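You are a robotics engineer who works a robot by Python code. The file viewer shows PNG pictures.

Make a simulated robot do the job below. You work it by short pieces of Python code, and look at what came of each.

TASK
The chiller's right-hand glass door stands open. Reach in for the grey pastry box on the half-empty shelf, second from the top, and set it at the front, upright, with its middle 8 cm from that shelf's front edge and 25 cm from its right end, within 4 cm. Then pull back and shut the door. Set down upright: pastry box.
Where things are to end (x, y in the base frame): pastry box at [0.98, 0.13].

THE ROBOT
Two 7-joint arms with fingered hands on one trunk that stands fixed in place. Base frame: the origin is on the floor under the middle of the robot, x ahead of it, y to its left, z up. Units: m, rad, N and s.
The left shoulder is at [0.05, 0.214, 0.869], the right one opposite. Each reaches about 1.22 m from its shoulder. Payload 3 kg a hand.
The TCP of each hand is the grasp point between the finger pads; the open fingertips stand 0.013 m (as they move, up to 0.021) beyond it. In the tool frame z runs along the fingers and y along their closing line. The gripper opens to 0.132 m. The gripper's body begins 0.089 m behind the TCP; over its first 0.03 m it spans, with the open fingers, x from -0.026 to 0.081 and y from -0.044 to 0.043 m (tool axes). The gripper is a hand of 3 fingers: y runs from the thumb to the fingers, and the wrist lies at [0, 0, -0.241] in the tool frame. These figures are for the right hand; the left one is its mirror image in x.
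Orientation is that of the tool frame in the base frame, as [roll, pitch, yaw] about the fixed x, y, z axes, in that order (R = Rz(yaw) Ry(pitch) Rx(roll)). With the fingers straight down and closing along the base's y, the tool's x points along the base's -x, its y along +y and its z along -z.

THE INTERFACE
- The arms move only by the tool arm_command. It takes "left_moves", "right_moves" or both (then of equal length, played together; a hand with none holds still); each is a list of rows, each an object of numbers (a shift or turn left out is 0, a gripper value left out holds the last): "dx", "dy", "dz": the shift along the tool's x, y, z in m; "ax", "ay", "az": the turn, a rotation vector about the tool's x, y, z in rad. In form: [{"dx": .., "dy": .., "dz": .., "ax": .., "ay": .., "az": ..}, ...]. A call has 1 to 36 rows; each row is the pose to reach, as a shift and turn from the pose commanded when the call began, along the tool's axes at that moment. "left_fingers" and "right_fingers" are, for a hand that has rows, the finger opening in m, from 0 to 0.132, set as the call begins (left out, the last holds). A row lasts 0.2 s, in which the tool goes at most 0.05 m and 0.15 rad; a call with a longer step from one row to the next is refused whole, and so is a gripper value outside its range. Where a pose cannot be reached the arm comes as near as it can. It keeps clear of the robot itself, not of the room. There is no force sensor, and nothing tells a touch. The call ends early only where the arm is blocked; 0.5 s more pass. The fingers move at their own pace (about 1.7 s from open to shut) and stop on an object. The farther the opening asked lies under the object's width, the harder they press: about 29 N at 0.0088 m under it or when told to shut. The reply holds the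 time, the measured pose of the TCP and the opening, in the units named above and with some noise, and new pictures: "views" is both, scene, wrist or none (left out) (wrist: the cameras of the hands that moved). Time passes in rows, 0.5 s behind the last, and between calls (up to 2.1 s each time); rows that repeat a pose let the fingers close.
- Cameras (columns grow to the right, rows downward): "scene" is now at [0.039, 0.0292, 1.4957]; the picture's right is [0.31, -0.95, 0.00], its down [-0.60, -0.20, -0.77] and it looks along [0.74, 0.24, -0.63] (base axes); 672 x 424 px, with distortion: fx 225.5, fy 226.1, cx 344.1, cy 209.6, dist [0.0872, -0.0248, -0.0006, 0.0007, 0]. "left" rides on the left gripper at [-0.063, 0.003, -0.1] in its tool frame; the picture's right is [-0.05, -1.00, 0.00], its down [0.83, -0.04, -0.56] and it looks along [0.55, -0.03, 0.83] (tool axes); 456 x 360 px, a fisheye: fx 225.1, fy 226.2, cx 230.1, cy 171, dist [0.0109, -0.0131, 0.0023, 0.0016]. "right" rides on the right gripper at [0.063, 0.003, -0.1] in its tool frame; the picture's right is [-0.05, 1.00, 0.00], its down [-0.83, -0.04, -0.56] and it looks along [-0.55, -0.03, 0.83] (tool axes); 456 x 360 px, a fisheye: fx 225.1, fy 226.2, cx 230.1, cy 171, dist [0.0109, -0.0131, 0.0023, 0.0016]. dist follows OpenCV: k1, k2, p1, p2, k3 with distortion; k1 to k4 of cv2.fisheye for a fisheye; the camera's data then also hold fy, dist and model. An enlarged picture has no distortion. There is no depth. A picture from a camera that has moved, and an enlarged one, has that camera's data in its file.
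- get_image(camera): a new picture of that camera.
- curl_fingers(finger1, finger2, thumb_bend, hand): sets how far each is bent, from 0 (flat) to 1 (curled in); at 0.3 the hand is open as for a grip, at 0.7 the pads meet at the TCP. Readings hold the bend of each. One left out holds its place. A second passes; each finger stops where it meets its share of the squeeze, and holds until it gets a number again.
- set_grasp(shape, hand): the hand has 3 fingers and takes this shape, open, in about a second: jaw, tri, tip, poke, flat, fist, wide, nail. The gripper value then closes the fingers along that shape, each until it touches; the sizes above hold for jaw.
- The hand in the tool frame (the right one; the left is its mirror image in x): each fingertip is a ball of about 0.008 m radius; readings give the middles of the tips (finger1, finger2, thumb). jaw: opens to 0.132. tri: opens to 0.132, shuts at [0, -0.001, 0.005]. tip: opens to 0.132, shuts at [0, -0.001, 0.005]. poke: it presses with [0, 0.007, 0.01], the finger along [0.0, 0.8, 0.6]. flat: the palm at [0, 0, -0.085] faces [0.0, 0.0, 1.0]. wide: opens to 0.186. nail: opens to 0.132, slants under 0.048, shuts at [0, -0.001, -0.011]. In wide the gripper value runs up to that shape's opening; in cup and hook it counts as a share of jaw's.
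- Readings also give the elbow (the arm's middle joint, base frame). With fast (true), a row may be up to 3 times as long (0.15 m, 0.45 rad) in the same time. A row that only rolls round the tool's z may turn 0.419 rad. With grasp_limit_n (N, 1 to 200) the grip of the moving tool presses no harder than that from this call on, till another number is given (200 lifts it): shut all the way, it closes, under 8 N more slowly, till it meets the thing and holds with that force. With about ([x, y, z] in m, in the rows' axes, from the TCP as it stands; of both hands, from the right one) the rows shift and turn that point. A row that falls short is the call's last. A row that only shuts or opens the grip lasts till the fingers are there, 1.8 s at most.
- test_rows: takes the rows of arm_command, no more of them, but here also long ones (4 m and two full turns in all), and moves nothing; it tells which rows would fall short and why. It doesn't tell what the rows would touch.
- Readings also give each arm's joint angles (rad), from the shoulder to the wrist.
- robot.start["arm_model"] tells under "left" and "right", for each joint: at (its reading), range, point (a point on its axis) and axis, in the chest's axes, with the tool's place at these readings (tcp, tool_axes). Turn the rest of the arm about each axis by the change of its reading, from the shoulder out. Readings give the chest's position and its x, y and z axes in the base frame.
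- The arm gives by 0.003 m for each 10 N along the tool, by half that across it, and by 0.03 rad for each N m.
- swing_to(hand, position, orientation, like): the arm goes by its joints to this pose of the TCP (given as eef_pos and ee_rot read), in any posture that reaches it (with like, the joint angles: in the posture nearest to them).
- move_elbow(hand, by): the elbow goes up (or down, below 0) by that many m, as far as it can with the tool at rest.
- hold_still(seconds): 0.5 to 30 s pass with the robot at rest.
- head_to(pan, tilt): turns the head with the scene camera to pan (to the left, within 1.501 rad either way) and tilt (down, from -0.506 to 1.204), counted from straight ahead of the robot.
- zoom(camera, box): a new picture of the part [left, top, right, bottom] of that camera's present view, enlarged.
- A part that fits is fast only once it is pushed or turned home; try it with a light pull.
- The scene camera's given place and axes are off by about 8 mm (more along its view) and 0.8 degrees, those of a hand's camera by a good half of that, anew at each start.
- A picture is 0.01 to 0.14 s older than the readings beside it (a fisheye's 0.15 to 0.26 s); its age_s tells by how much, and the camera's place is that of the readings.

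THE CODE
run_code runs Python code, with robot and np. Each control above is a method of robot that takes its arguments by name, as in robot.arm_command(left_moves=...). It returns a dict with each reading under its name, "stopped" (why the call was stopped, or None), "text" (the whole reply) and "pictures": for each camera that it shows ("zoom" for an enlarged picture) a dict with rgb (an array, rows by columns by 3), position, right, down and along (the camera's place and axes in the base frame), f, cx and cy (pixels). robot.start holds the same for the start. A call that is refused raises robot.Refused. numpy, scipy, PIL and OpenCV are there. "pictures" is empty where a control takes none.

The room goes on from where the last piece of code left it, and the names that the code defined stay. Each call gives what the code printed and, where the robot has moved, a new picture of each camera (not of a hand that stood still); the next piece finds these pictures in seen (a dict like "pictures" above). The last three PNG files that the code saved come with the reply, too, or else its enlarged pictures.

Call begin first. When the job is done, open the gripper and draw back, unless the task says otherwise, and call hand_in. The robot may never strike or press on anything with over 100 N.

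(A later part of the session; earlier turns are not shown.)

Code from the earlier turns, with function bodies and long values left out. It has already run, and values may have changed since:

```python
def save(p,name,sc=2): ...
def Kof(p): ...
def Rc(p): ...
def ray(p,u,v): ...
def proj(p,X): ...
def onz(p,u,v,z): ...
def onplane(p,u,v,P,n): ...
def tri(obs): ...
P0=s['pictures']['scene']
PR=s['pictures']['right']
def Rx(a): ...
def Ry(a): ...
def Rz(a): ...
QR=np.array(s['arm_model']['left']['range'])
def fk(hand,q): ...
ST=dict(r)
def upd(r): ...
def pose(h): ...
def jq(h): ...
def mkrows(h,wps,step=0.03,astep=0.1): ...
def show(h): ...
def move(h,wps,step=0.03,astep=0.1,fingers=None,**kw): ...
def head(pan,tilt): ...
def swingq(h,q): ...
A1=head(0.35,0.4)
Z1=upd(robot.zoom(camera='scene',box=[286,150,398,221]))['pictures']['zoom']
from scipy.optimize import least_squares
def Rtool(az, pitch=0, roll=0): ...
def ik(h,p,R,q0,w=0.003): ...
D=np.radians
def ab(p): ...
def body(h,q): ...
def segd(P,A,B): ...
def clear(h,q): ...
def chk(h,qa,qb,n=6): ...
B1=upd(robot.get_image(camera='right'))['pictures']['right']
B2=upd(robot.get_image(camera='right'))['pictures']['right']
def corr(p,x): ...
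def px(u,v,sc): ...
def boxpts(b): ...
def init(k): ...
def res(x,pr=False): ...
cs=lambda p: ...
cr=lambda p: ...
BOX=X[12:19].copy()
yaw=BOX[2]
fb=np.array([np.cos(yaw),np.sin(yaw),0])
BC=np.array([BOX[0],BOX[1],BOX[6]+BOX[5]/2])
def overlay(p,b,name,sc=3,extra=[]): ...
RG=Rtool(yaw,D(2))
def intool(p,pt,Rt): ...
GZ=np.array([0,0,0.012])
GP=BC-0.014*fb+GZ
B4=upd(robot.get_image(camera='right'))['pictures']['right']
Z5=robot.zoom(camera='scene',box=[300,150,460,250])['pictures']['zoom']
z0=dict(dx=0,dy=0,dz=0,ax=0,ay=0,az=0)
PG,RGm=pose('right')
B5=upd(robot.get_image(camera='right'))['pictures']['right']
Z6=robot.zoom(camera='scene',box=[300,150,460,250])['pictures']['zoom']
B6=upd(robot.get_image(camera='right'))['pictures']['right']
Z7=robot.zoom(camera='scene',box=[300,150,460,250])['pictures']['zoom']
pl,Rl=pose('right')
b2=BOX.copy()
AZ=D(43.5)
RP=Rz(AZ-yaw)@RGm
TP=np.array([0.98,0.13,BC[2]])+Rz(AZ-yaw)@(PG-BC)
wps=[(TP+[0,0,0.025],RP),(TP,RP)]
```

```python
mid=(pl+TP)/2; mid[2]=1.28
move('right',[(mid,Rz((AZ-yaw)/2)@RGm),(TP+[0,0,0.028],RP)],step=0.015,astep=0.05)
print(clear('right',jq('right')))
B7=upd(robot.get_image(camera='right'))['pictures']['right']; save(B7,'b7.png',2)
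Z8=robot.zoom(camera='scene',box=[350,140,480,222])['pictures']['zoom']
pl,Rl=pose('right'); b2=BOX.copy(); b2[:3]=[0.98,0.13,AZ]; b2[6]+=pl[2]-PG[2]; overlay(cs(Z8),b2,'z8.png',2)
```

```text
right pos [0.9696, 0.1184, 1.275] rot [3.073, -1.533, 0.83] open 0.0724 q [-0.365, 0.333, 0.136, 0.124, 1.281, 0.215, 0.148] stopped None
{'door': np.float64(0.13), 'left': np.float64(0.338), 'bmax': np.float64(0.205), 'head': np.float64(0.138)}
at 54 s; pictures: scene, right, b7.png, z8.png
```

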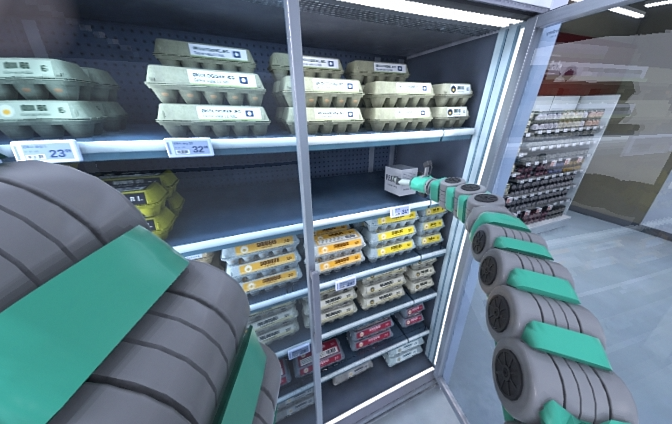

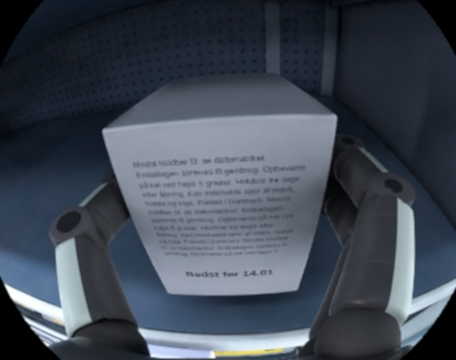

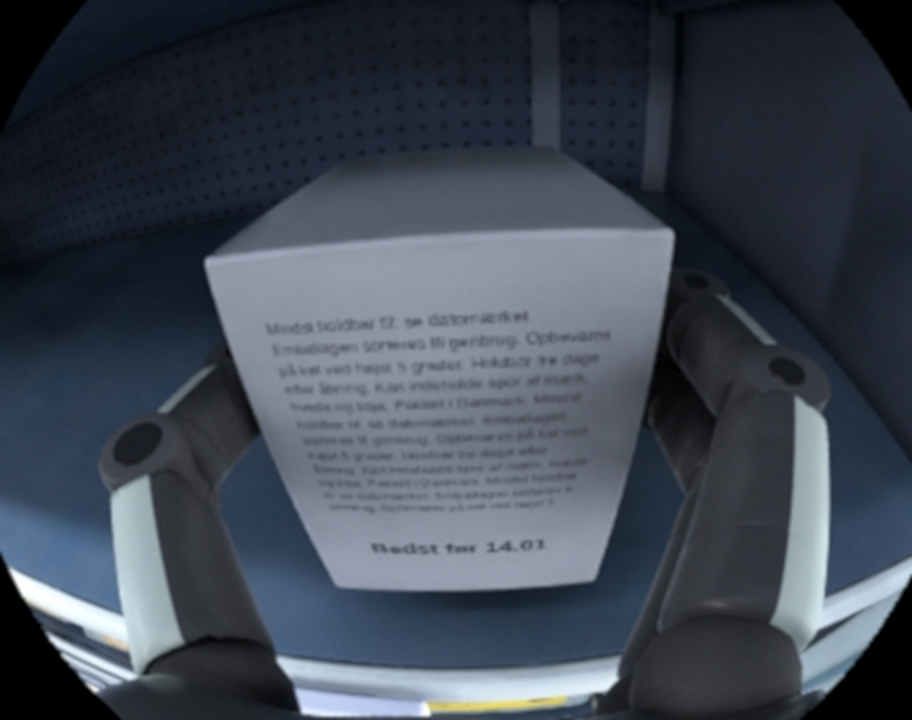

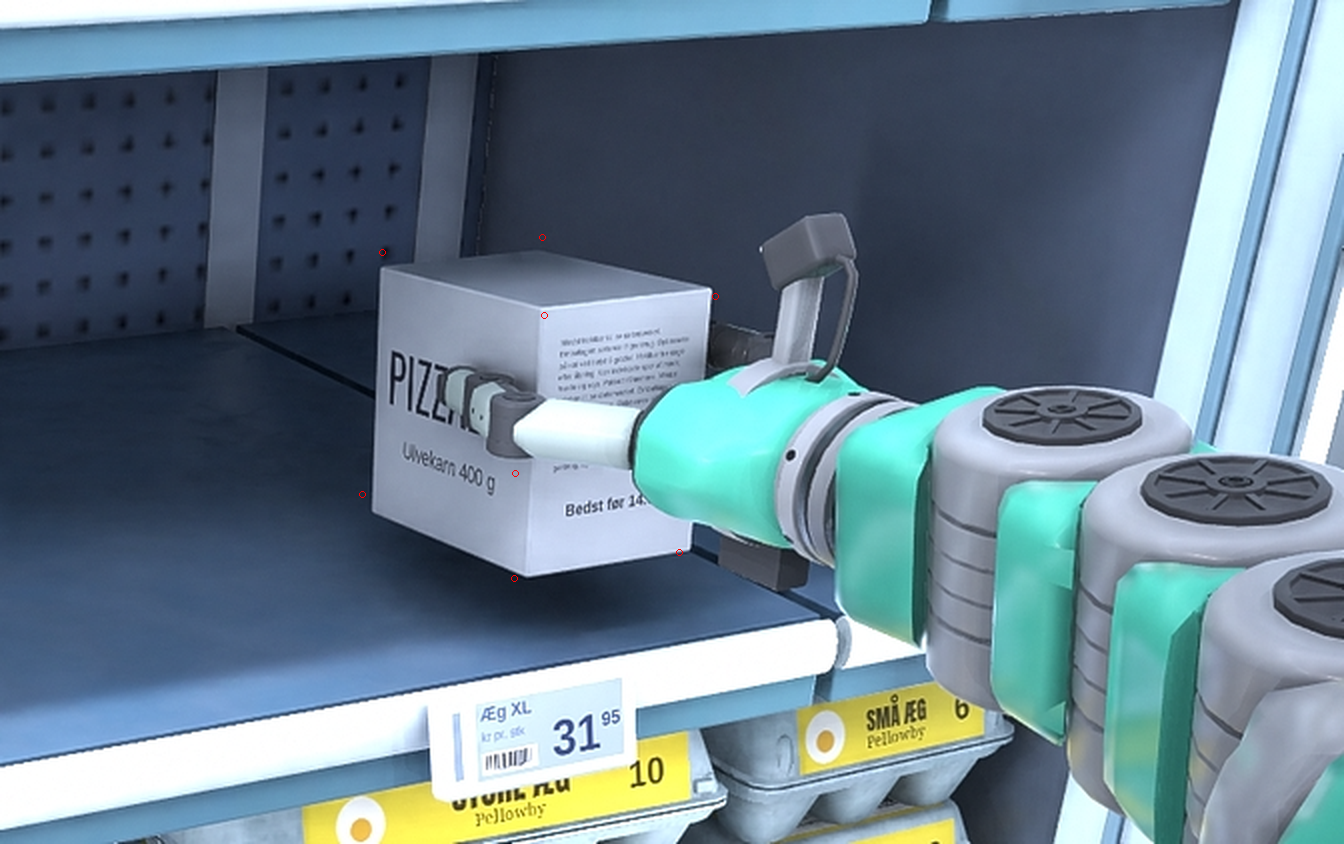

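```python
RP2=Rtool(AZ,D(0))
move('right',[(TP+[0,0,0.012],RP2)],step=0.005,astep=0.02)
move('right',[(TP+[0,0,-0.0008],RP2)],step=0.0025)
B8=upd(robot.get_image(camera='right'))['pictures']['right']; save(B8,'b8.png',2)
Z9=robot.zoom(camera='scene',box=[350,140,480,222])['pictures']['zoom']
b2=BOX.copy(); b2[:3]=[0.98,0.13,AZ]; overlay(cs(Z9),b2,'z9.png',2)
```

```text
right pos [0.969, 0.1195, 1.26] rot [-2.723, -1.566, 0.345] open 0.0724 q [-0.426, 0.332, 0.18, 0.141, 1.396, 0.213, -0.023] stopped None
right pos [0.9693, 0.1178, 1.2467] rot [0.346, -1.564, -2.737] open 0.0724 q [-0.475, 0.332, 0.213, 0.147, 1.422, 0.211, -0.096] stopped None
at 57 s; pictures: scene, right, b8.png, z9.png
```

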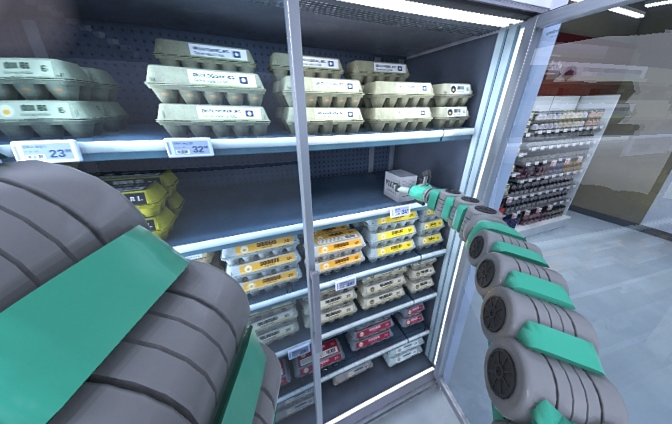

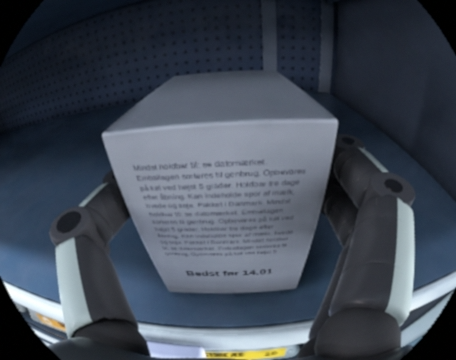

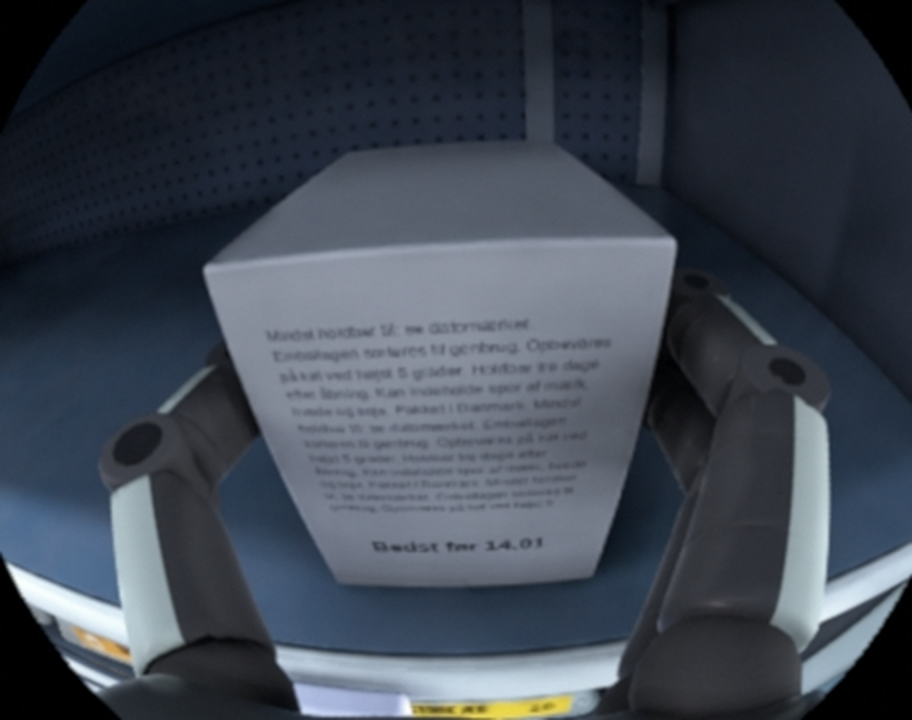

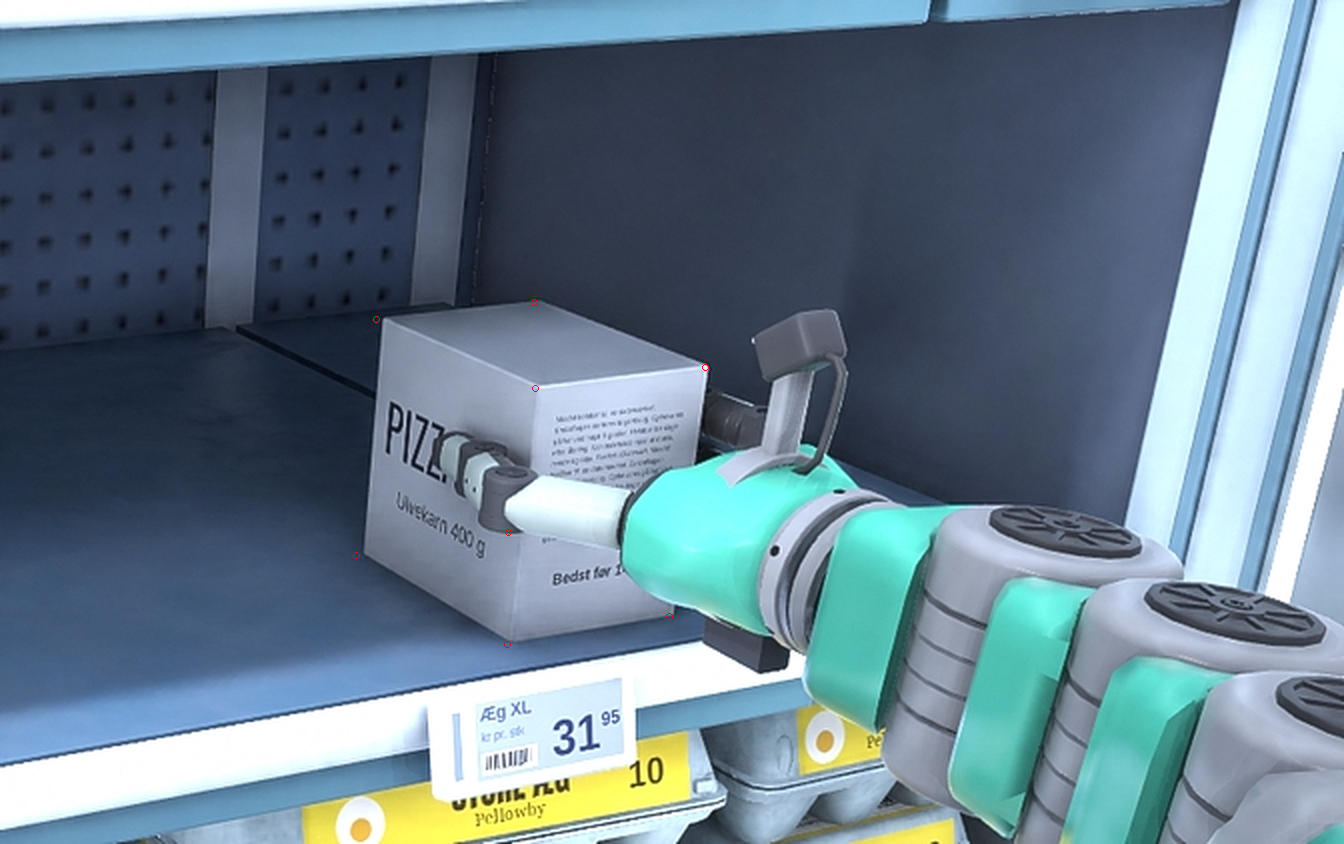

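```python
upd(robot.arm_command(right_moves=[dict(z0,dx=-0.001)]*2)); show('right')
upd(robot.arm_command(right_moves=[z0]*6,right_fingers=0.125)); show('right')
p,R=pose('right'); fn=np.array([np.cos(AZ),np.sin(AZ),0])
move('right',[(p-0.03*fn+[0,0,0.004],RP2),(p-0.16*fn+[0,0,0.02],RP2)],step=0.015)
print(clear('right',jq('right')))
upd(robot.hold_still(seconds=0.5))
B9=upd(robot.get_image(camera='right'))['pictures']['right']; overlay(cr(B9),b2,'b9.png',3)
Z10=robot.zoom(camera='scene',box=[350,140,480,222])['pictures']['zoom']; overlay(cs(Z10),b2,'z10.png',2)
```

```text
right pos [0.9691, 0.118, 1.2466] rot [0.338, -1.564, -2.728] open 0.0724 q [-0.476, 0.332, 0.215, 0.147, 1.422, 0.211, -0.099] stopped None
right pos [0.9704, 0.118, 1.2463] rot [0.587, -1.566, -2.975] open 0.125 q [-0.476, 0.332, 0.215, 0.147, 1.422, 0.211, -0.098] stopped None
right pos [0.8543, 0.0086, 1.2687] rot [0.633, -1.569, -3.018] open 0.125 q [-0.482, 0.164, 0.403, 0.314, 1.283, 0.19, -0.501] stopped None
{'door': np.float64(0.098), 'left': np.float64(0.329), 'bmax': np.float64(0.047), 'head': np.float64(0.13)}
at 64 s; pictures: scene, right, b9.png, z10.png
```

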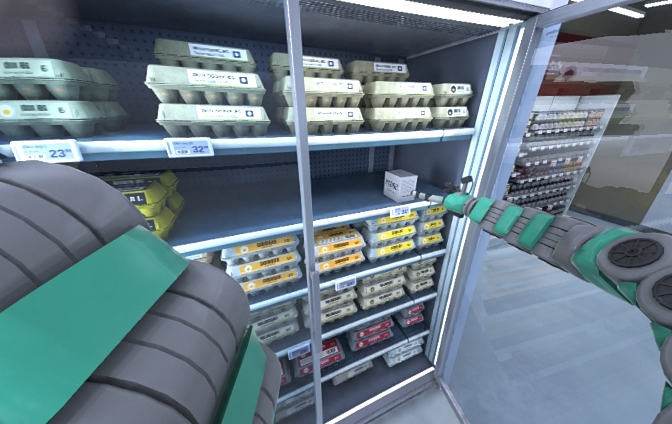

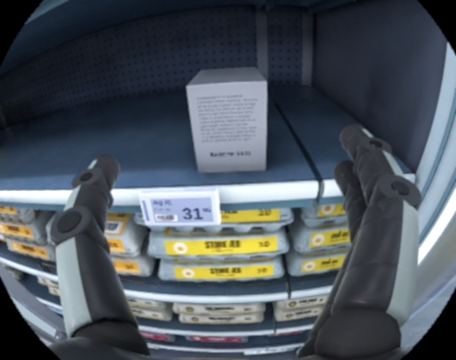

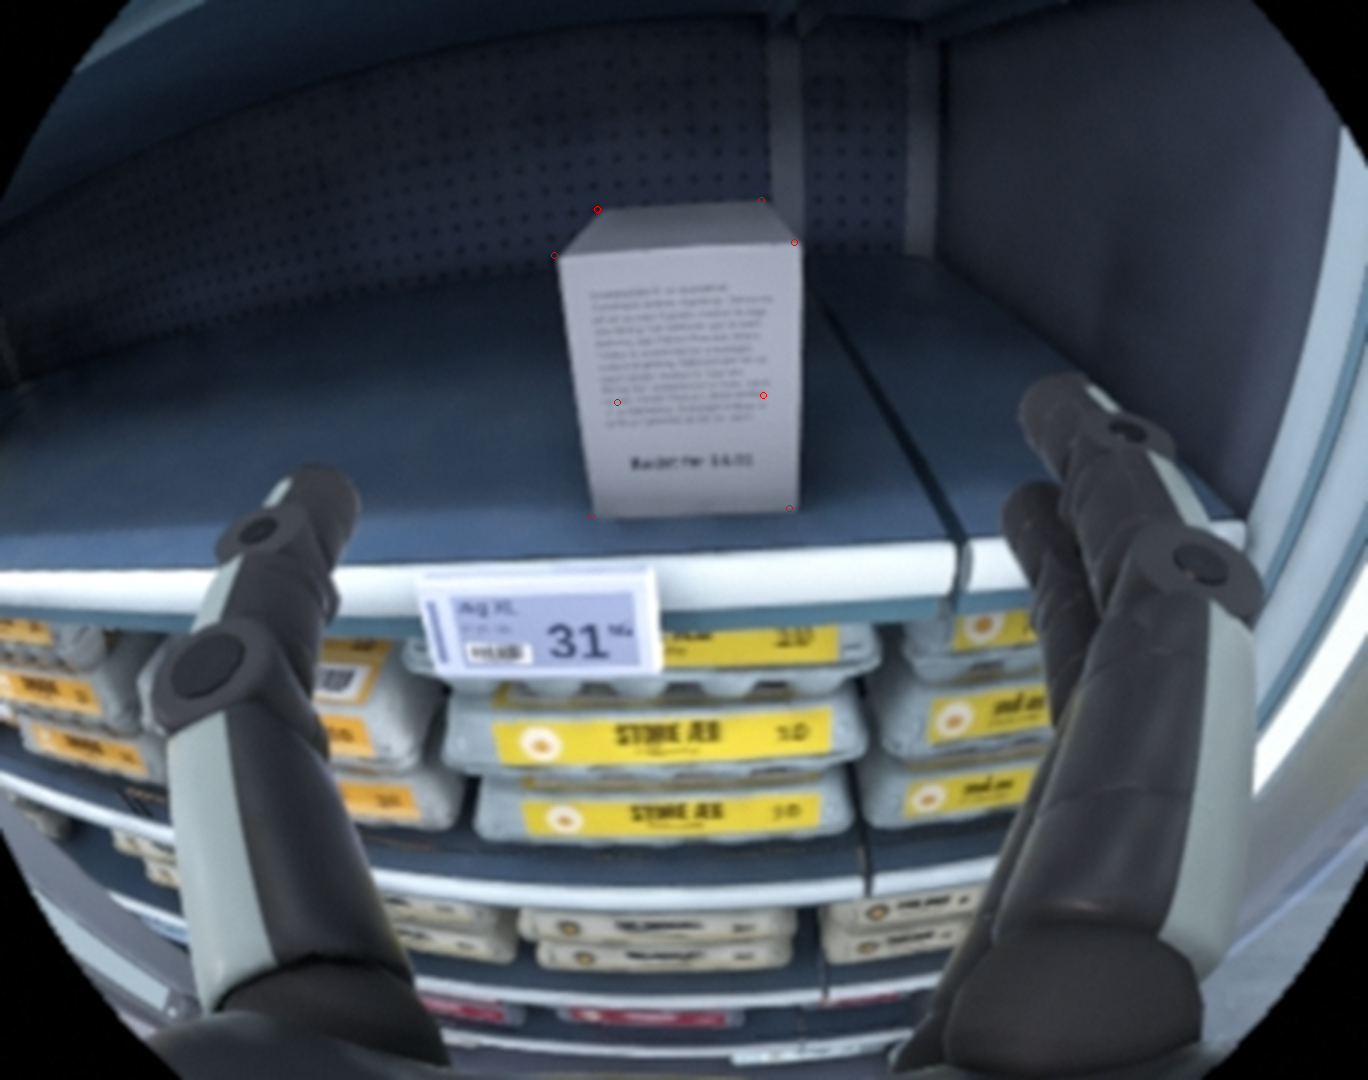

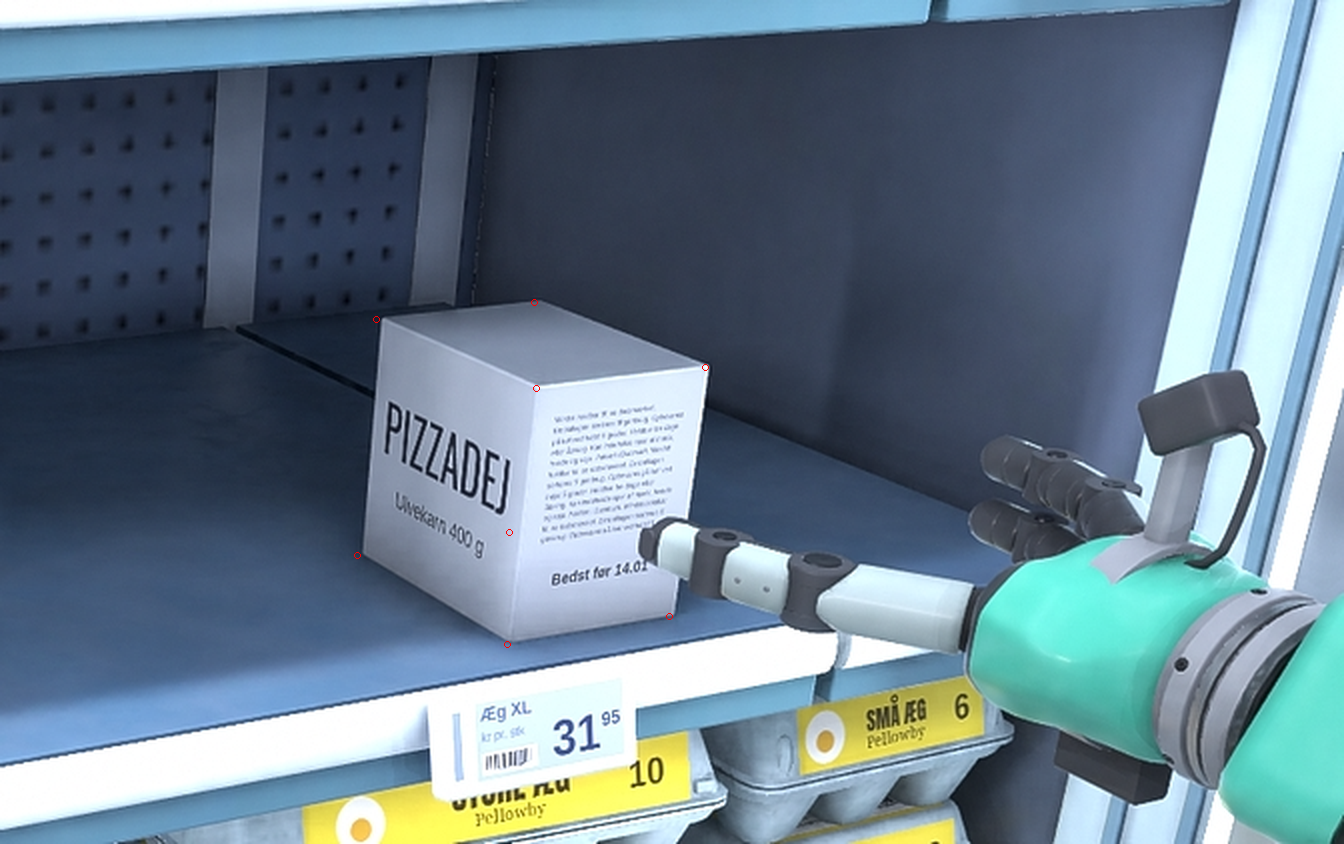

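```python
qc=jq('right')
w1=np.array([-0.42,0.0,0.2,0.46,0.7,0.15,0.5]); w2=np.array([-0.35,-0.05,0.05,0.44,0.2,0.42,1.2]); w3=np.array([-0.1,-0.08,0,0.42,0,0.62,1.5])
chk('right',qc,w1); chk('right',w1,w2,4); chk('right',w2,w3,4)
```

```text
0.0 [0.8546 0.0068 1.2697] {'door': 0.095, 'left': 0.333, 'bmax': 0.045, 'head': 0.13}
0.2 [0.7991 0.0547 1.2832] {'door': 0.135, 'left': 0.26, 'bmax': 0.047, 'head': 0.133}
0.4 [0.742  0.0893 1.2882] {'door': 0.173, 'left': 0.196, 'bmax': 0.035, 'head': 0.136}
0.6 [0.6865 0.1107 1.2852] {'door': 0.205, 'left': 0.148, 'bmax': 0.013, 'head': 0.139}
0.8 [0.6353 0.1191 1.2751] {'door': 0.236, 'left': 0.119, 'bmax': -0.018, 'head': 0.144}
1.0 [0.5902 0.1153 1.2597] {'door': 0.264, 'left': 0.103, 'bmax': -0.056, 'head': 0.149}
0.0 [0.5902 0.1153 1.2597] {'door': 0.264, 'left': 0.103, 'bmax': -0.056, 'head': 0.149}
0.33 [0.5244 0.1108 1.2376] {'door': 0.278, 'left': 0.112, 'bmax': -0.1, 'head': 0.149}
0.67 [0.4664 0.0713 1.2018] {'door': 0.295, 'left': 0.166, 'bmax': -0.174, 'head': 0.149}
1.0 [ 0.4168 -0.0005  1.1712] {'door': 0.31, 'left': 0.24, 'bmax': -0.239, 'head': 0.149}
0.0 [ 0.4168 -0.0005  1.1712] {'door': 0.31, 'left': 0.24, 'bmax': -0.239, 'head': 0.149}
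0.33 [ 0.3865 -0.0668  1.1662] {'door': 0.294, 'left': 0.302, 'bmax': -0.292, 'head': 0.149}
0.67 [ 0.3476 -0.1309  1.1682] {'door': 0.269, 'left': 0.365, 'bmax': -0.352, 'head': 0.149}
1.0 [ 0.2998 -0.1886  1.178 ] {'door': 0.249, 'left': 0.419, 'bmax': -0.411, 'head': 0.149}
at 64 s; pictures: none, as the robot has not moved
```

```python
w1[0]=-0.33; w2[0]=-0.3
swingq('right',(qc+w1)/2); swingq('right',w1); swingq('right',w2)
C1=head(-0.45,0.75); save(C1,'c1.png')
C2=head(-0.45,-0.05); save(C2,'c2.png')
```

```text
right pos [0.728, 0.0707, 1.2892] rot [-2.531, -1.348, 0.289] open 0.125 q [-0.393, 0.082, 0.293, 0.389, 1.03, 0.171, -0.024] stopped None
right pos [0.6182, 0.065, 1.26] rot [-2.738, -1.112, 0.434] open 0.125 q [-0.332, 0.0, 0.202, 0.461, 0.693, 0.148, 0.504] stopped None
right pos [0.4283, -0.0179, 1.1713] rot [-2.948, -0.357, 0.603] open 0.125 q [-0.283, -0.051, 0.038, 0.442, 0.232, 0.419, 1.176] stopped None
at 72 s; pictures: scene, right, c1.png, c2.png
```

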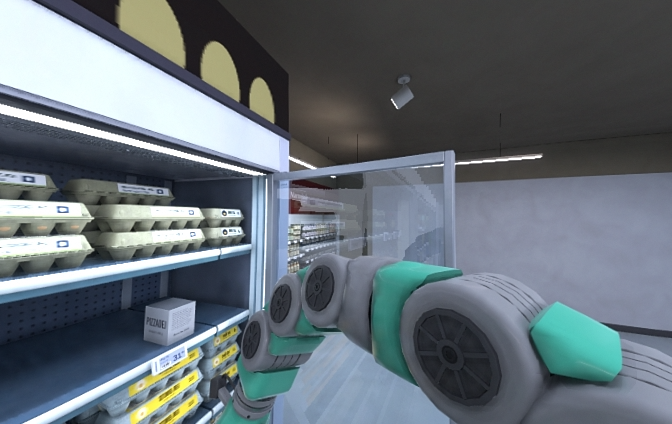

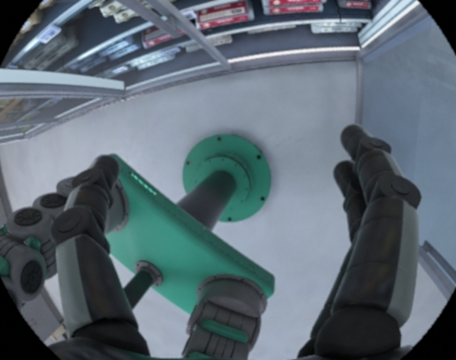

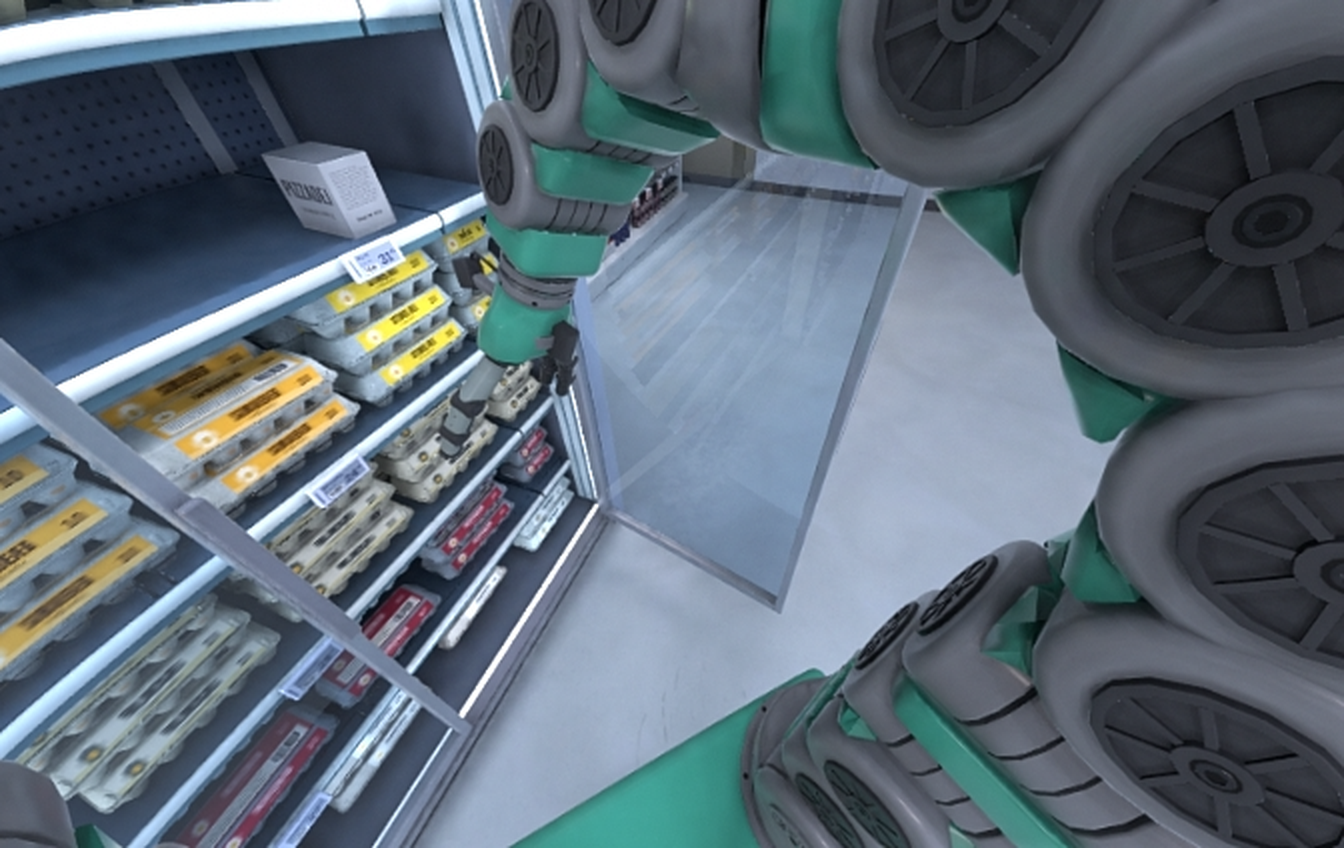

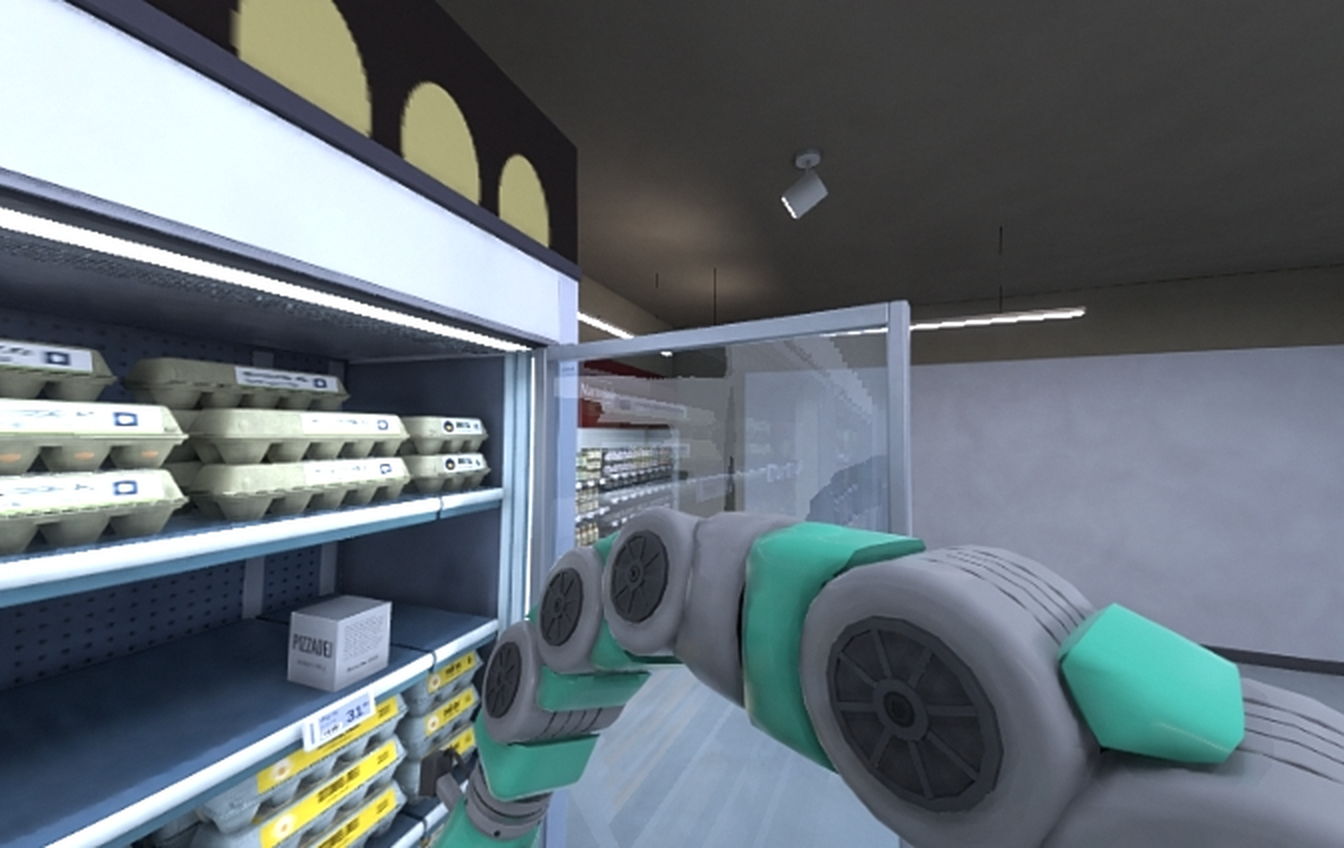

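```python
ZC1=robot.zoom(camera='scene',box=[230,130,342,201])['pictures']['zoom']; save(ZC1,'zc1.png',2)
head(-0.45,0.75)
ZC2=robot.zoom(camera='scene',box=[280,220,440,320])['pictures']['zoom']; save(ZC2,'zc2.png',2)
ZC3=robot.zoom(camera='scene',box=[370,90,530,190])['pictures']['zoom']; save(ZC3,'zc3.png',2)
print(tri([(cs(C1),*px(779,611,2)),(cr(PR),*px(483,103,3)),(cs(P0),*px(995,838,2))]))
```

```text
(array([ 0.4411, -0.5363,  0.1541]), [np.float64(0.003781883154382994), np.float64(0.00280006127031594), np.float64(0.0036302136641385)])
at 73 s; pictures: scene, zc1.png, zc2.png, zc3.png
```

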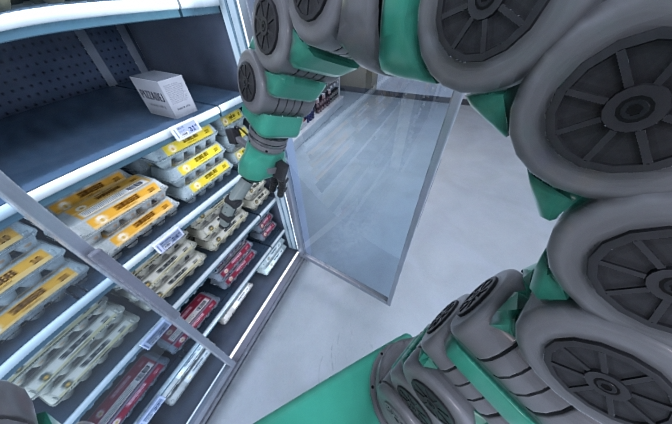

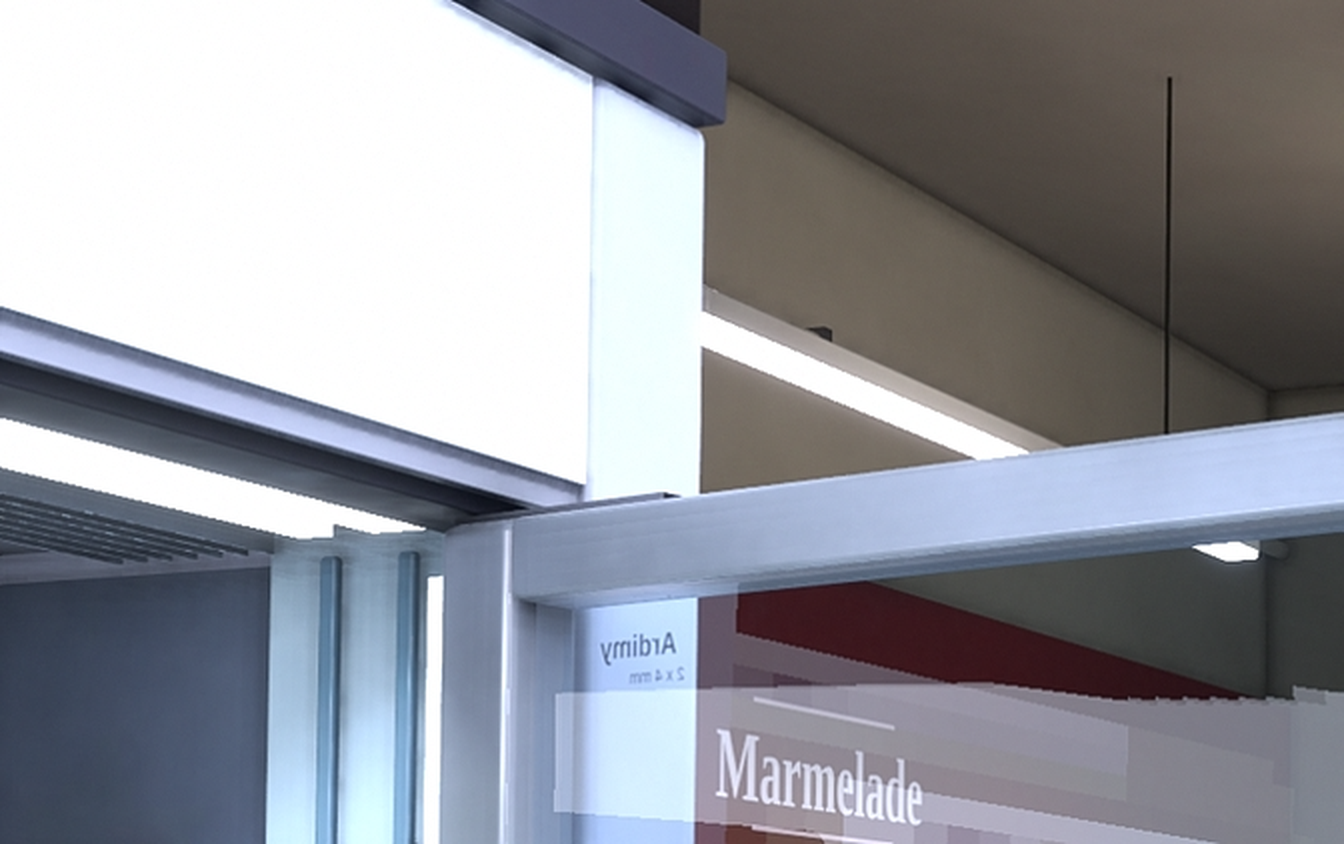

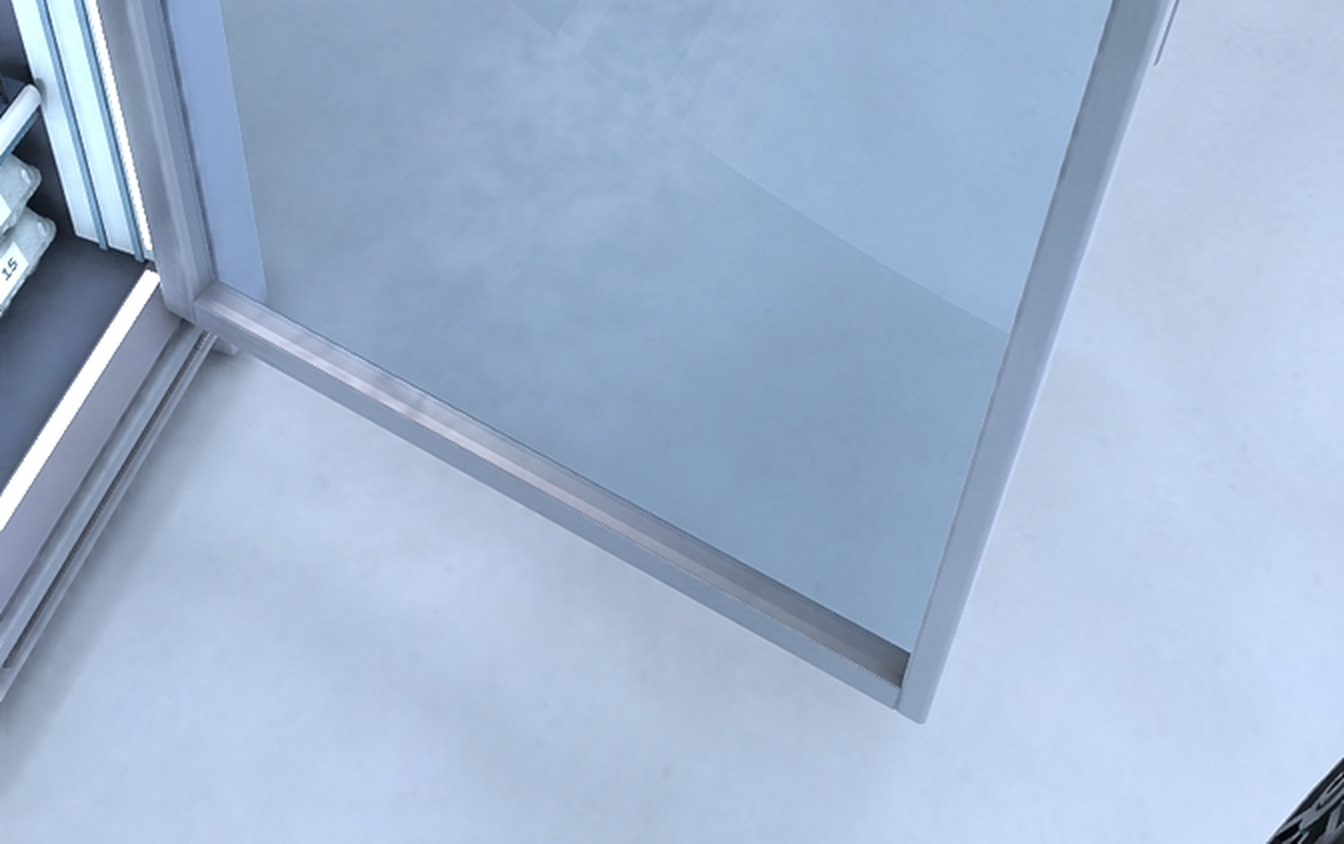

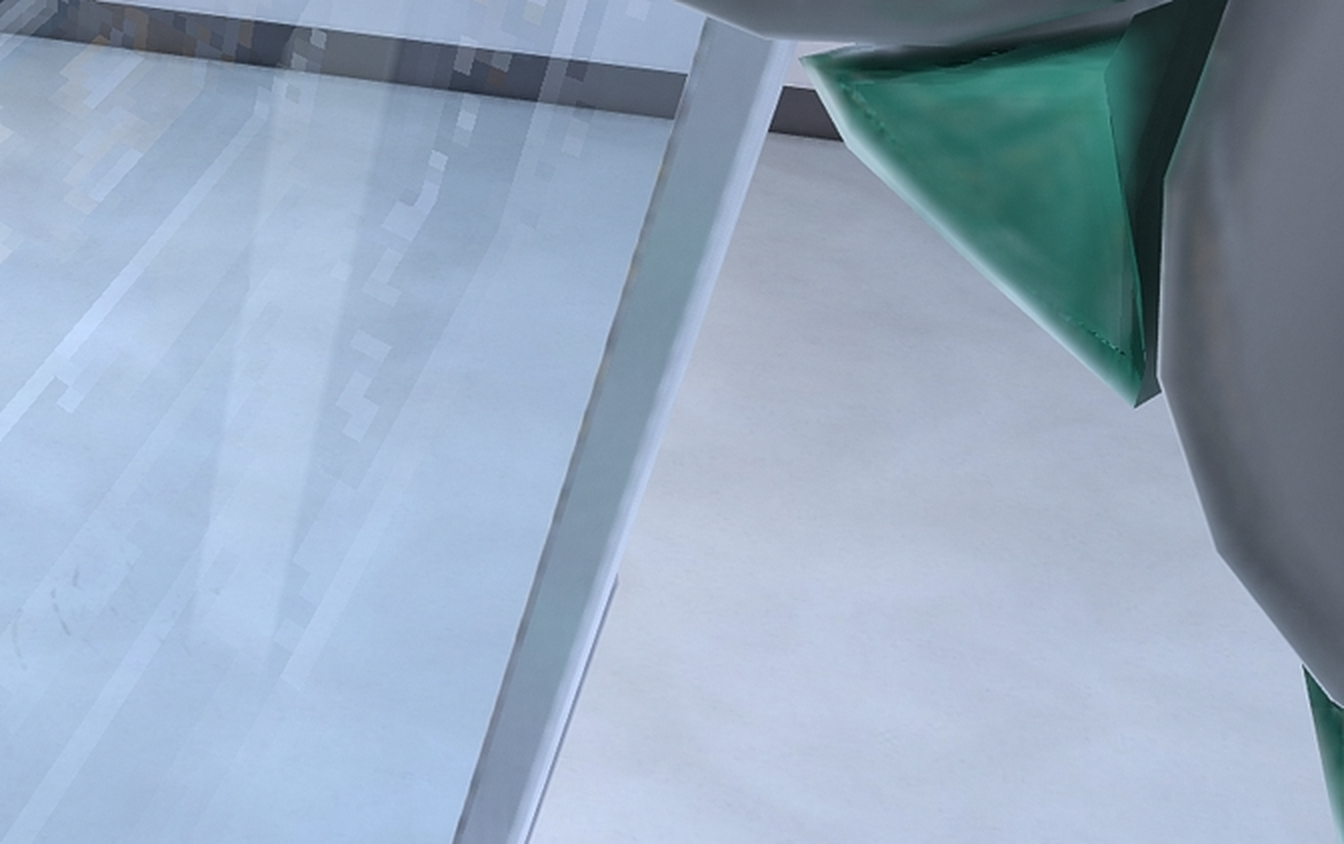

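```python
for z in (0.12,0.14,0.16):
    a=onz(cs(ZC2),*px(922,722,2),z); b=onz(cs(ZC2),*px(163,305,2),z); l=onz(cs(C1),*px(468,735,2),z); l2=onz(cs(A1),*px(866,736,2),z)
    print(z,a,b,np.linalg.norm(a-b),np.degrees(np.arctan2(*(a-b)[1::-1]))%360,'left door',l,np.linalg.norm(l-b),np.degrees(np.arctan2(*(l-b)[1::-1])))
# vertical edges: intersect bearings in plan
def plan(obs):
    A=np.zeros((2,2));b=np.zeros(2);rs=[]
    for p,u,v in obs:
        o,d=ray(p,u,v); d=d[:2]/np.linalg.norm(d[:2]); m=np.array([-d[1],d[0]]); A+=np.outer(m,m); b+=m*(m@o[:2]); rs.append((o[:2],m))
    X=np.linalg.solve(A,b); return X,np.array([m@(X-o) for o,m in rs])
print('left door edge (right side)',plan([(cs(Z1),*px(297,400,2)),(cr(B1),*px(100,470,3)),(cr(B2),*px(75,590,3))]))
print('left door edge (left side)',plan([(cs(Z1),*px(165,400,2)),(cr(B1),*px(35,520,3)),(cr(B2),*px(30,660,3))]))
print('free edge',plan([(cs(ZC3),*px(640,500,2)),(cr(PR),*px(200,127,3))]), 'glass edge',plan([(cs(ZC3),*px(565,480,2)),(cr(PR),*px(100,202,3))]))
print('top',onplane(cs(C2),*px(903,300,2),[0.44,-0.536,0],np.array([0.55,-0.83,0])))
print('handle bottom',tri([(cs(ZC2),*px(1156,64,2)),(cr(PR),*px(220,190,3))]))
```

```text
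0.12 [ 0.4393 -0.5491  0.12  ] [ 1.0161 -0.1631  0.12  ] 0.6940134330758075 213.78543780668338 left door [0.5295 0.3179 0.12  ] 0.684210077849065 135.32226771135555
0.14 [ 0.4333 -0.5416  0.14  ] [ 1.0017 -0.1613  0.14  ] 0.6839098361198106 213.7854378066834 left door [0.5223 0.3128 0.14  ] 0.6742480054296468 135.32190921721389
0.16 [ 0.4273 -0.5342  0.16  ] [ 0.9873 -0.1595  0.16  ] 0.6738062391638141 213.7854378066834 left door [0.515  0.3076 0.16  ] 0.6642859330374166 135.3215399706405
left door edge (right side) (array([0.5622, 0.3213]), array([ 0.0016, -0.0043,  0.0036]))
left door edge (left side) (array([0.5158, 0.324 ]), array([-0.001 ,  0.0029, -0.0026]))
free edge (array([ 0.4387, -0.5517]), array([-0., -0.])) glass edge (array([ 0.4717, -0.5516]), array([ 0., -0.]))
top [ 0.4384 -0.537   1.7431]
handle bottom (array([ 0.488 , -0.6141,  0.7472]), [np.float64(0.00389695789841238), np.float64(0.0038969578984122152)])
at 73 s; pictures: none, as the robot has not moved
```

```python
HG=np.array([1.015,-0.19,0]); WD=0.68
def uo(th): return np.array([np.cos(th),np.sin(th),0]),np.array([-np.sin(th),np.cos(th),0])
def body2(q):
    p,R,pts=fk('right',q)
    S=[(x,0.068) for x in pts[:11]]+[(x,0.06) for x in pts[11:14]]+[(pts[14],0.045)]
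    for t,rad in [([0,0,-0.115],0.045),([0.066,0,-0.105],0.025),([-0.035,0,-0.12],0.02),([0.012,0.052,-0.048],0.014),([-0.012,0.052,-0.048],0.014),([0,-0.052,-0.048],0.014)]:
        S.append((p+R@np.array(t),rad))
    return np.array([a for a,b in S]),np.array([b for a,b in S]),p,R
def doord(P,th):
    u,o=uo(th); a=(P-HG)@u; b=(P-HG)@o
    da=np.maximum(np.maximum(a-WD,-a),0); db=np.maximum(b,-0.032-b)
    d=np.where(db>0,np.hypot(da,db),np.where(da>0,da,db))
    dh=np.sqrt((a-0.665)**2+(b-0.047)**2+np.maximum(P[:,2]-1.115,0)**2)-0.015
    return np.minimum(d,dh)
NEED=np.r_[[0.07]*14,0.04,0.025,0.025,0.02,0.012,0.012,0.012]
SC=np.array([1,3,2,4,1,3,1.])
def solve(th,q0,rho=0.61,z=1.24,off=0.012,wq=0.02):
    u,o=uo(th); T=HG+rho*u+off*o+[0,0,z]
    def f(q):
        P,rad,p,R=body2(q); zz=R[:,2]
        c=np.minimum(doord(P,th)-rad-NEED,0)
        hd=np.minimum(segd(P,[-0.05,0],[0.06,0])-rad-0.11,0)
        return np.r_[10*(p-T),5*c,2*hd,0.06*(zz+o),0.05*R[2,1],wq*SC*(q-q0),0.02*q[2]*2]
    lo=QR[:,0]+np.array([.2,.04,.05,.04,.2,.05,.2]); hi=QR[:,1]-np.array([.2,.04,.05,.04,.2,.05,.2])
    r=least_squares(f,np.clip(q0,lo+1e-4,hi-1e-4),bounds=(lo,hi)); return r.x,r.cost,T
def rep(th,q,T):
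    P,rad,p,R=body2(q); zz=R[:,2]; u,o=uo(th); d=doord(P,th)-rad
    print(round(np.degrees(th)),q.round(2),'err',round(np.linalg.norm(p-T),4),'az',round(np.degrees(np.arctan2(zz[1],zz[0]))),'pitch',round(np.degrees(np.arcsin(-zz[2]))),'toN',round(np.degrees(np.arccos(-zz@o))),'arm',d[:14].min().round(3),'hand',d[14:].min().round(3),'xz',R[2,0].round(2),'head',(segd(P,[-0.05,0],[0.06,0])-rad).min().round(2))
rng=np.random.default_rng(0); out=[]
for i in range(14):
    q0=np.array([rng.uniform(0.7,1.6),rng.uniform(-0.1,0.3),rng.uniform(-0.5,0.1),rng.uniform(0.2,0.5),rng.uniform(-2,2),rng.uniform(-0.6,0.6),rng.uniform(-2,2)])
    q,c,T=solve(D(214.5),q0,wq=0.002); out.append((c,q))
for c,q in sorted(out,key=lambda t:t[0])[:8]: print(round(c,4),end=' '); rep(D(214.5),q,T)
```

```text
0.0067 215 [ 0.73  0.2   0.39  0.27 -2.3  -0.63  1.43] err 0.004 az 48 pitch 0 toN 77 arm 0.121 hand 0.007 xz 0.12 head 0.15
0.0128 215 [ 1.28  0.13  0.    0.46 -1.63 -0.59  2.53] err 0.0065 az 28 pitch -5 toN 96 arm 0.115 hand 0.002 xz 0.99 head 0.15
0.0154 215 [ 0.73  0.07  0.55  0.39 -2.66 -0.4  -2.8 ] err 0.0066 az 26 pitch 4 toN 98 arm 0.114 hand -0.004 xz 0.86 head 0.15
0.0173 215 [ 0.15 -0.04 -0.1   0.61  1.26 -0.29  0.89] err 0.0089 az -61 pitch 6 toN 172 arm 0.144 hand -0.006 xz 1.0 head 0.11
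0.0173 215 [ 0.15 -0.04 -0.1   0.61 -1.88  0.29 -2.24] err 0.0089 az -61 pitch 6 toN 172 arm 0.144 hand -0.006 xz 1.0 head 0.11
0.0173 215 [ 0.15 -0.04 -0.1   0.61 -1.88  0.29 -2.24] err 0.0089 az -61 pitch 6 toN 172 arm 0.144 hand -0.006 xz 1.0 head 0.11
0.0177 215 [ 0.24 -0.06 -0.09  0.61 -1.98  0.23  0.53] err 0.0092 az -55 pitch 10 toN 170 arm 0.143 hand -0.005 xz -0.93 head 0.11
0.0177 215 [ 0.24 -0.06 -0.09  0.61  1.16 -0.23 -2.61] err 0.0092 az -55 pitch 10 toN 170 arm 0.143 hand -0.005 xz -0.93 head 0.11
at 73 s; pictures: none, as the robot has not moved
```

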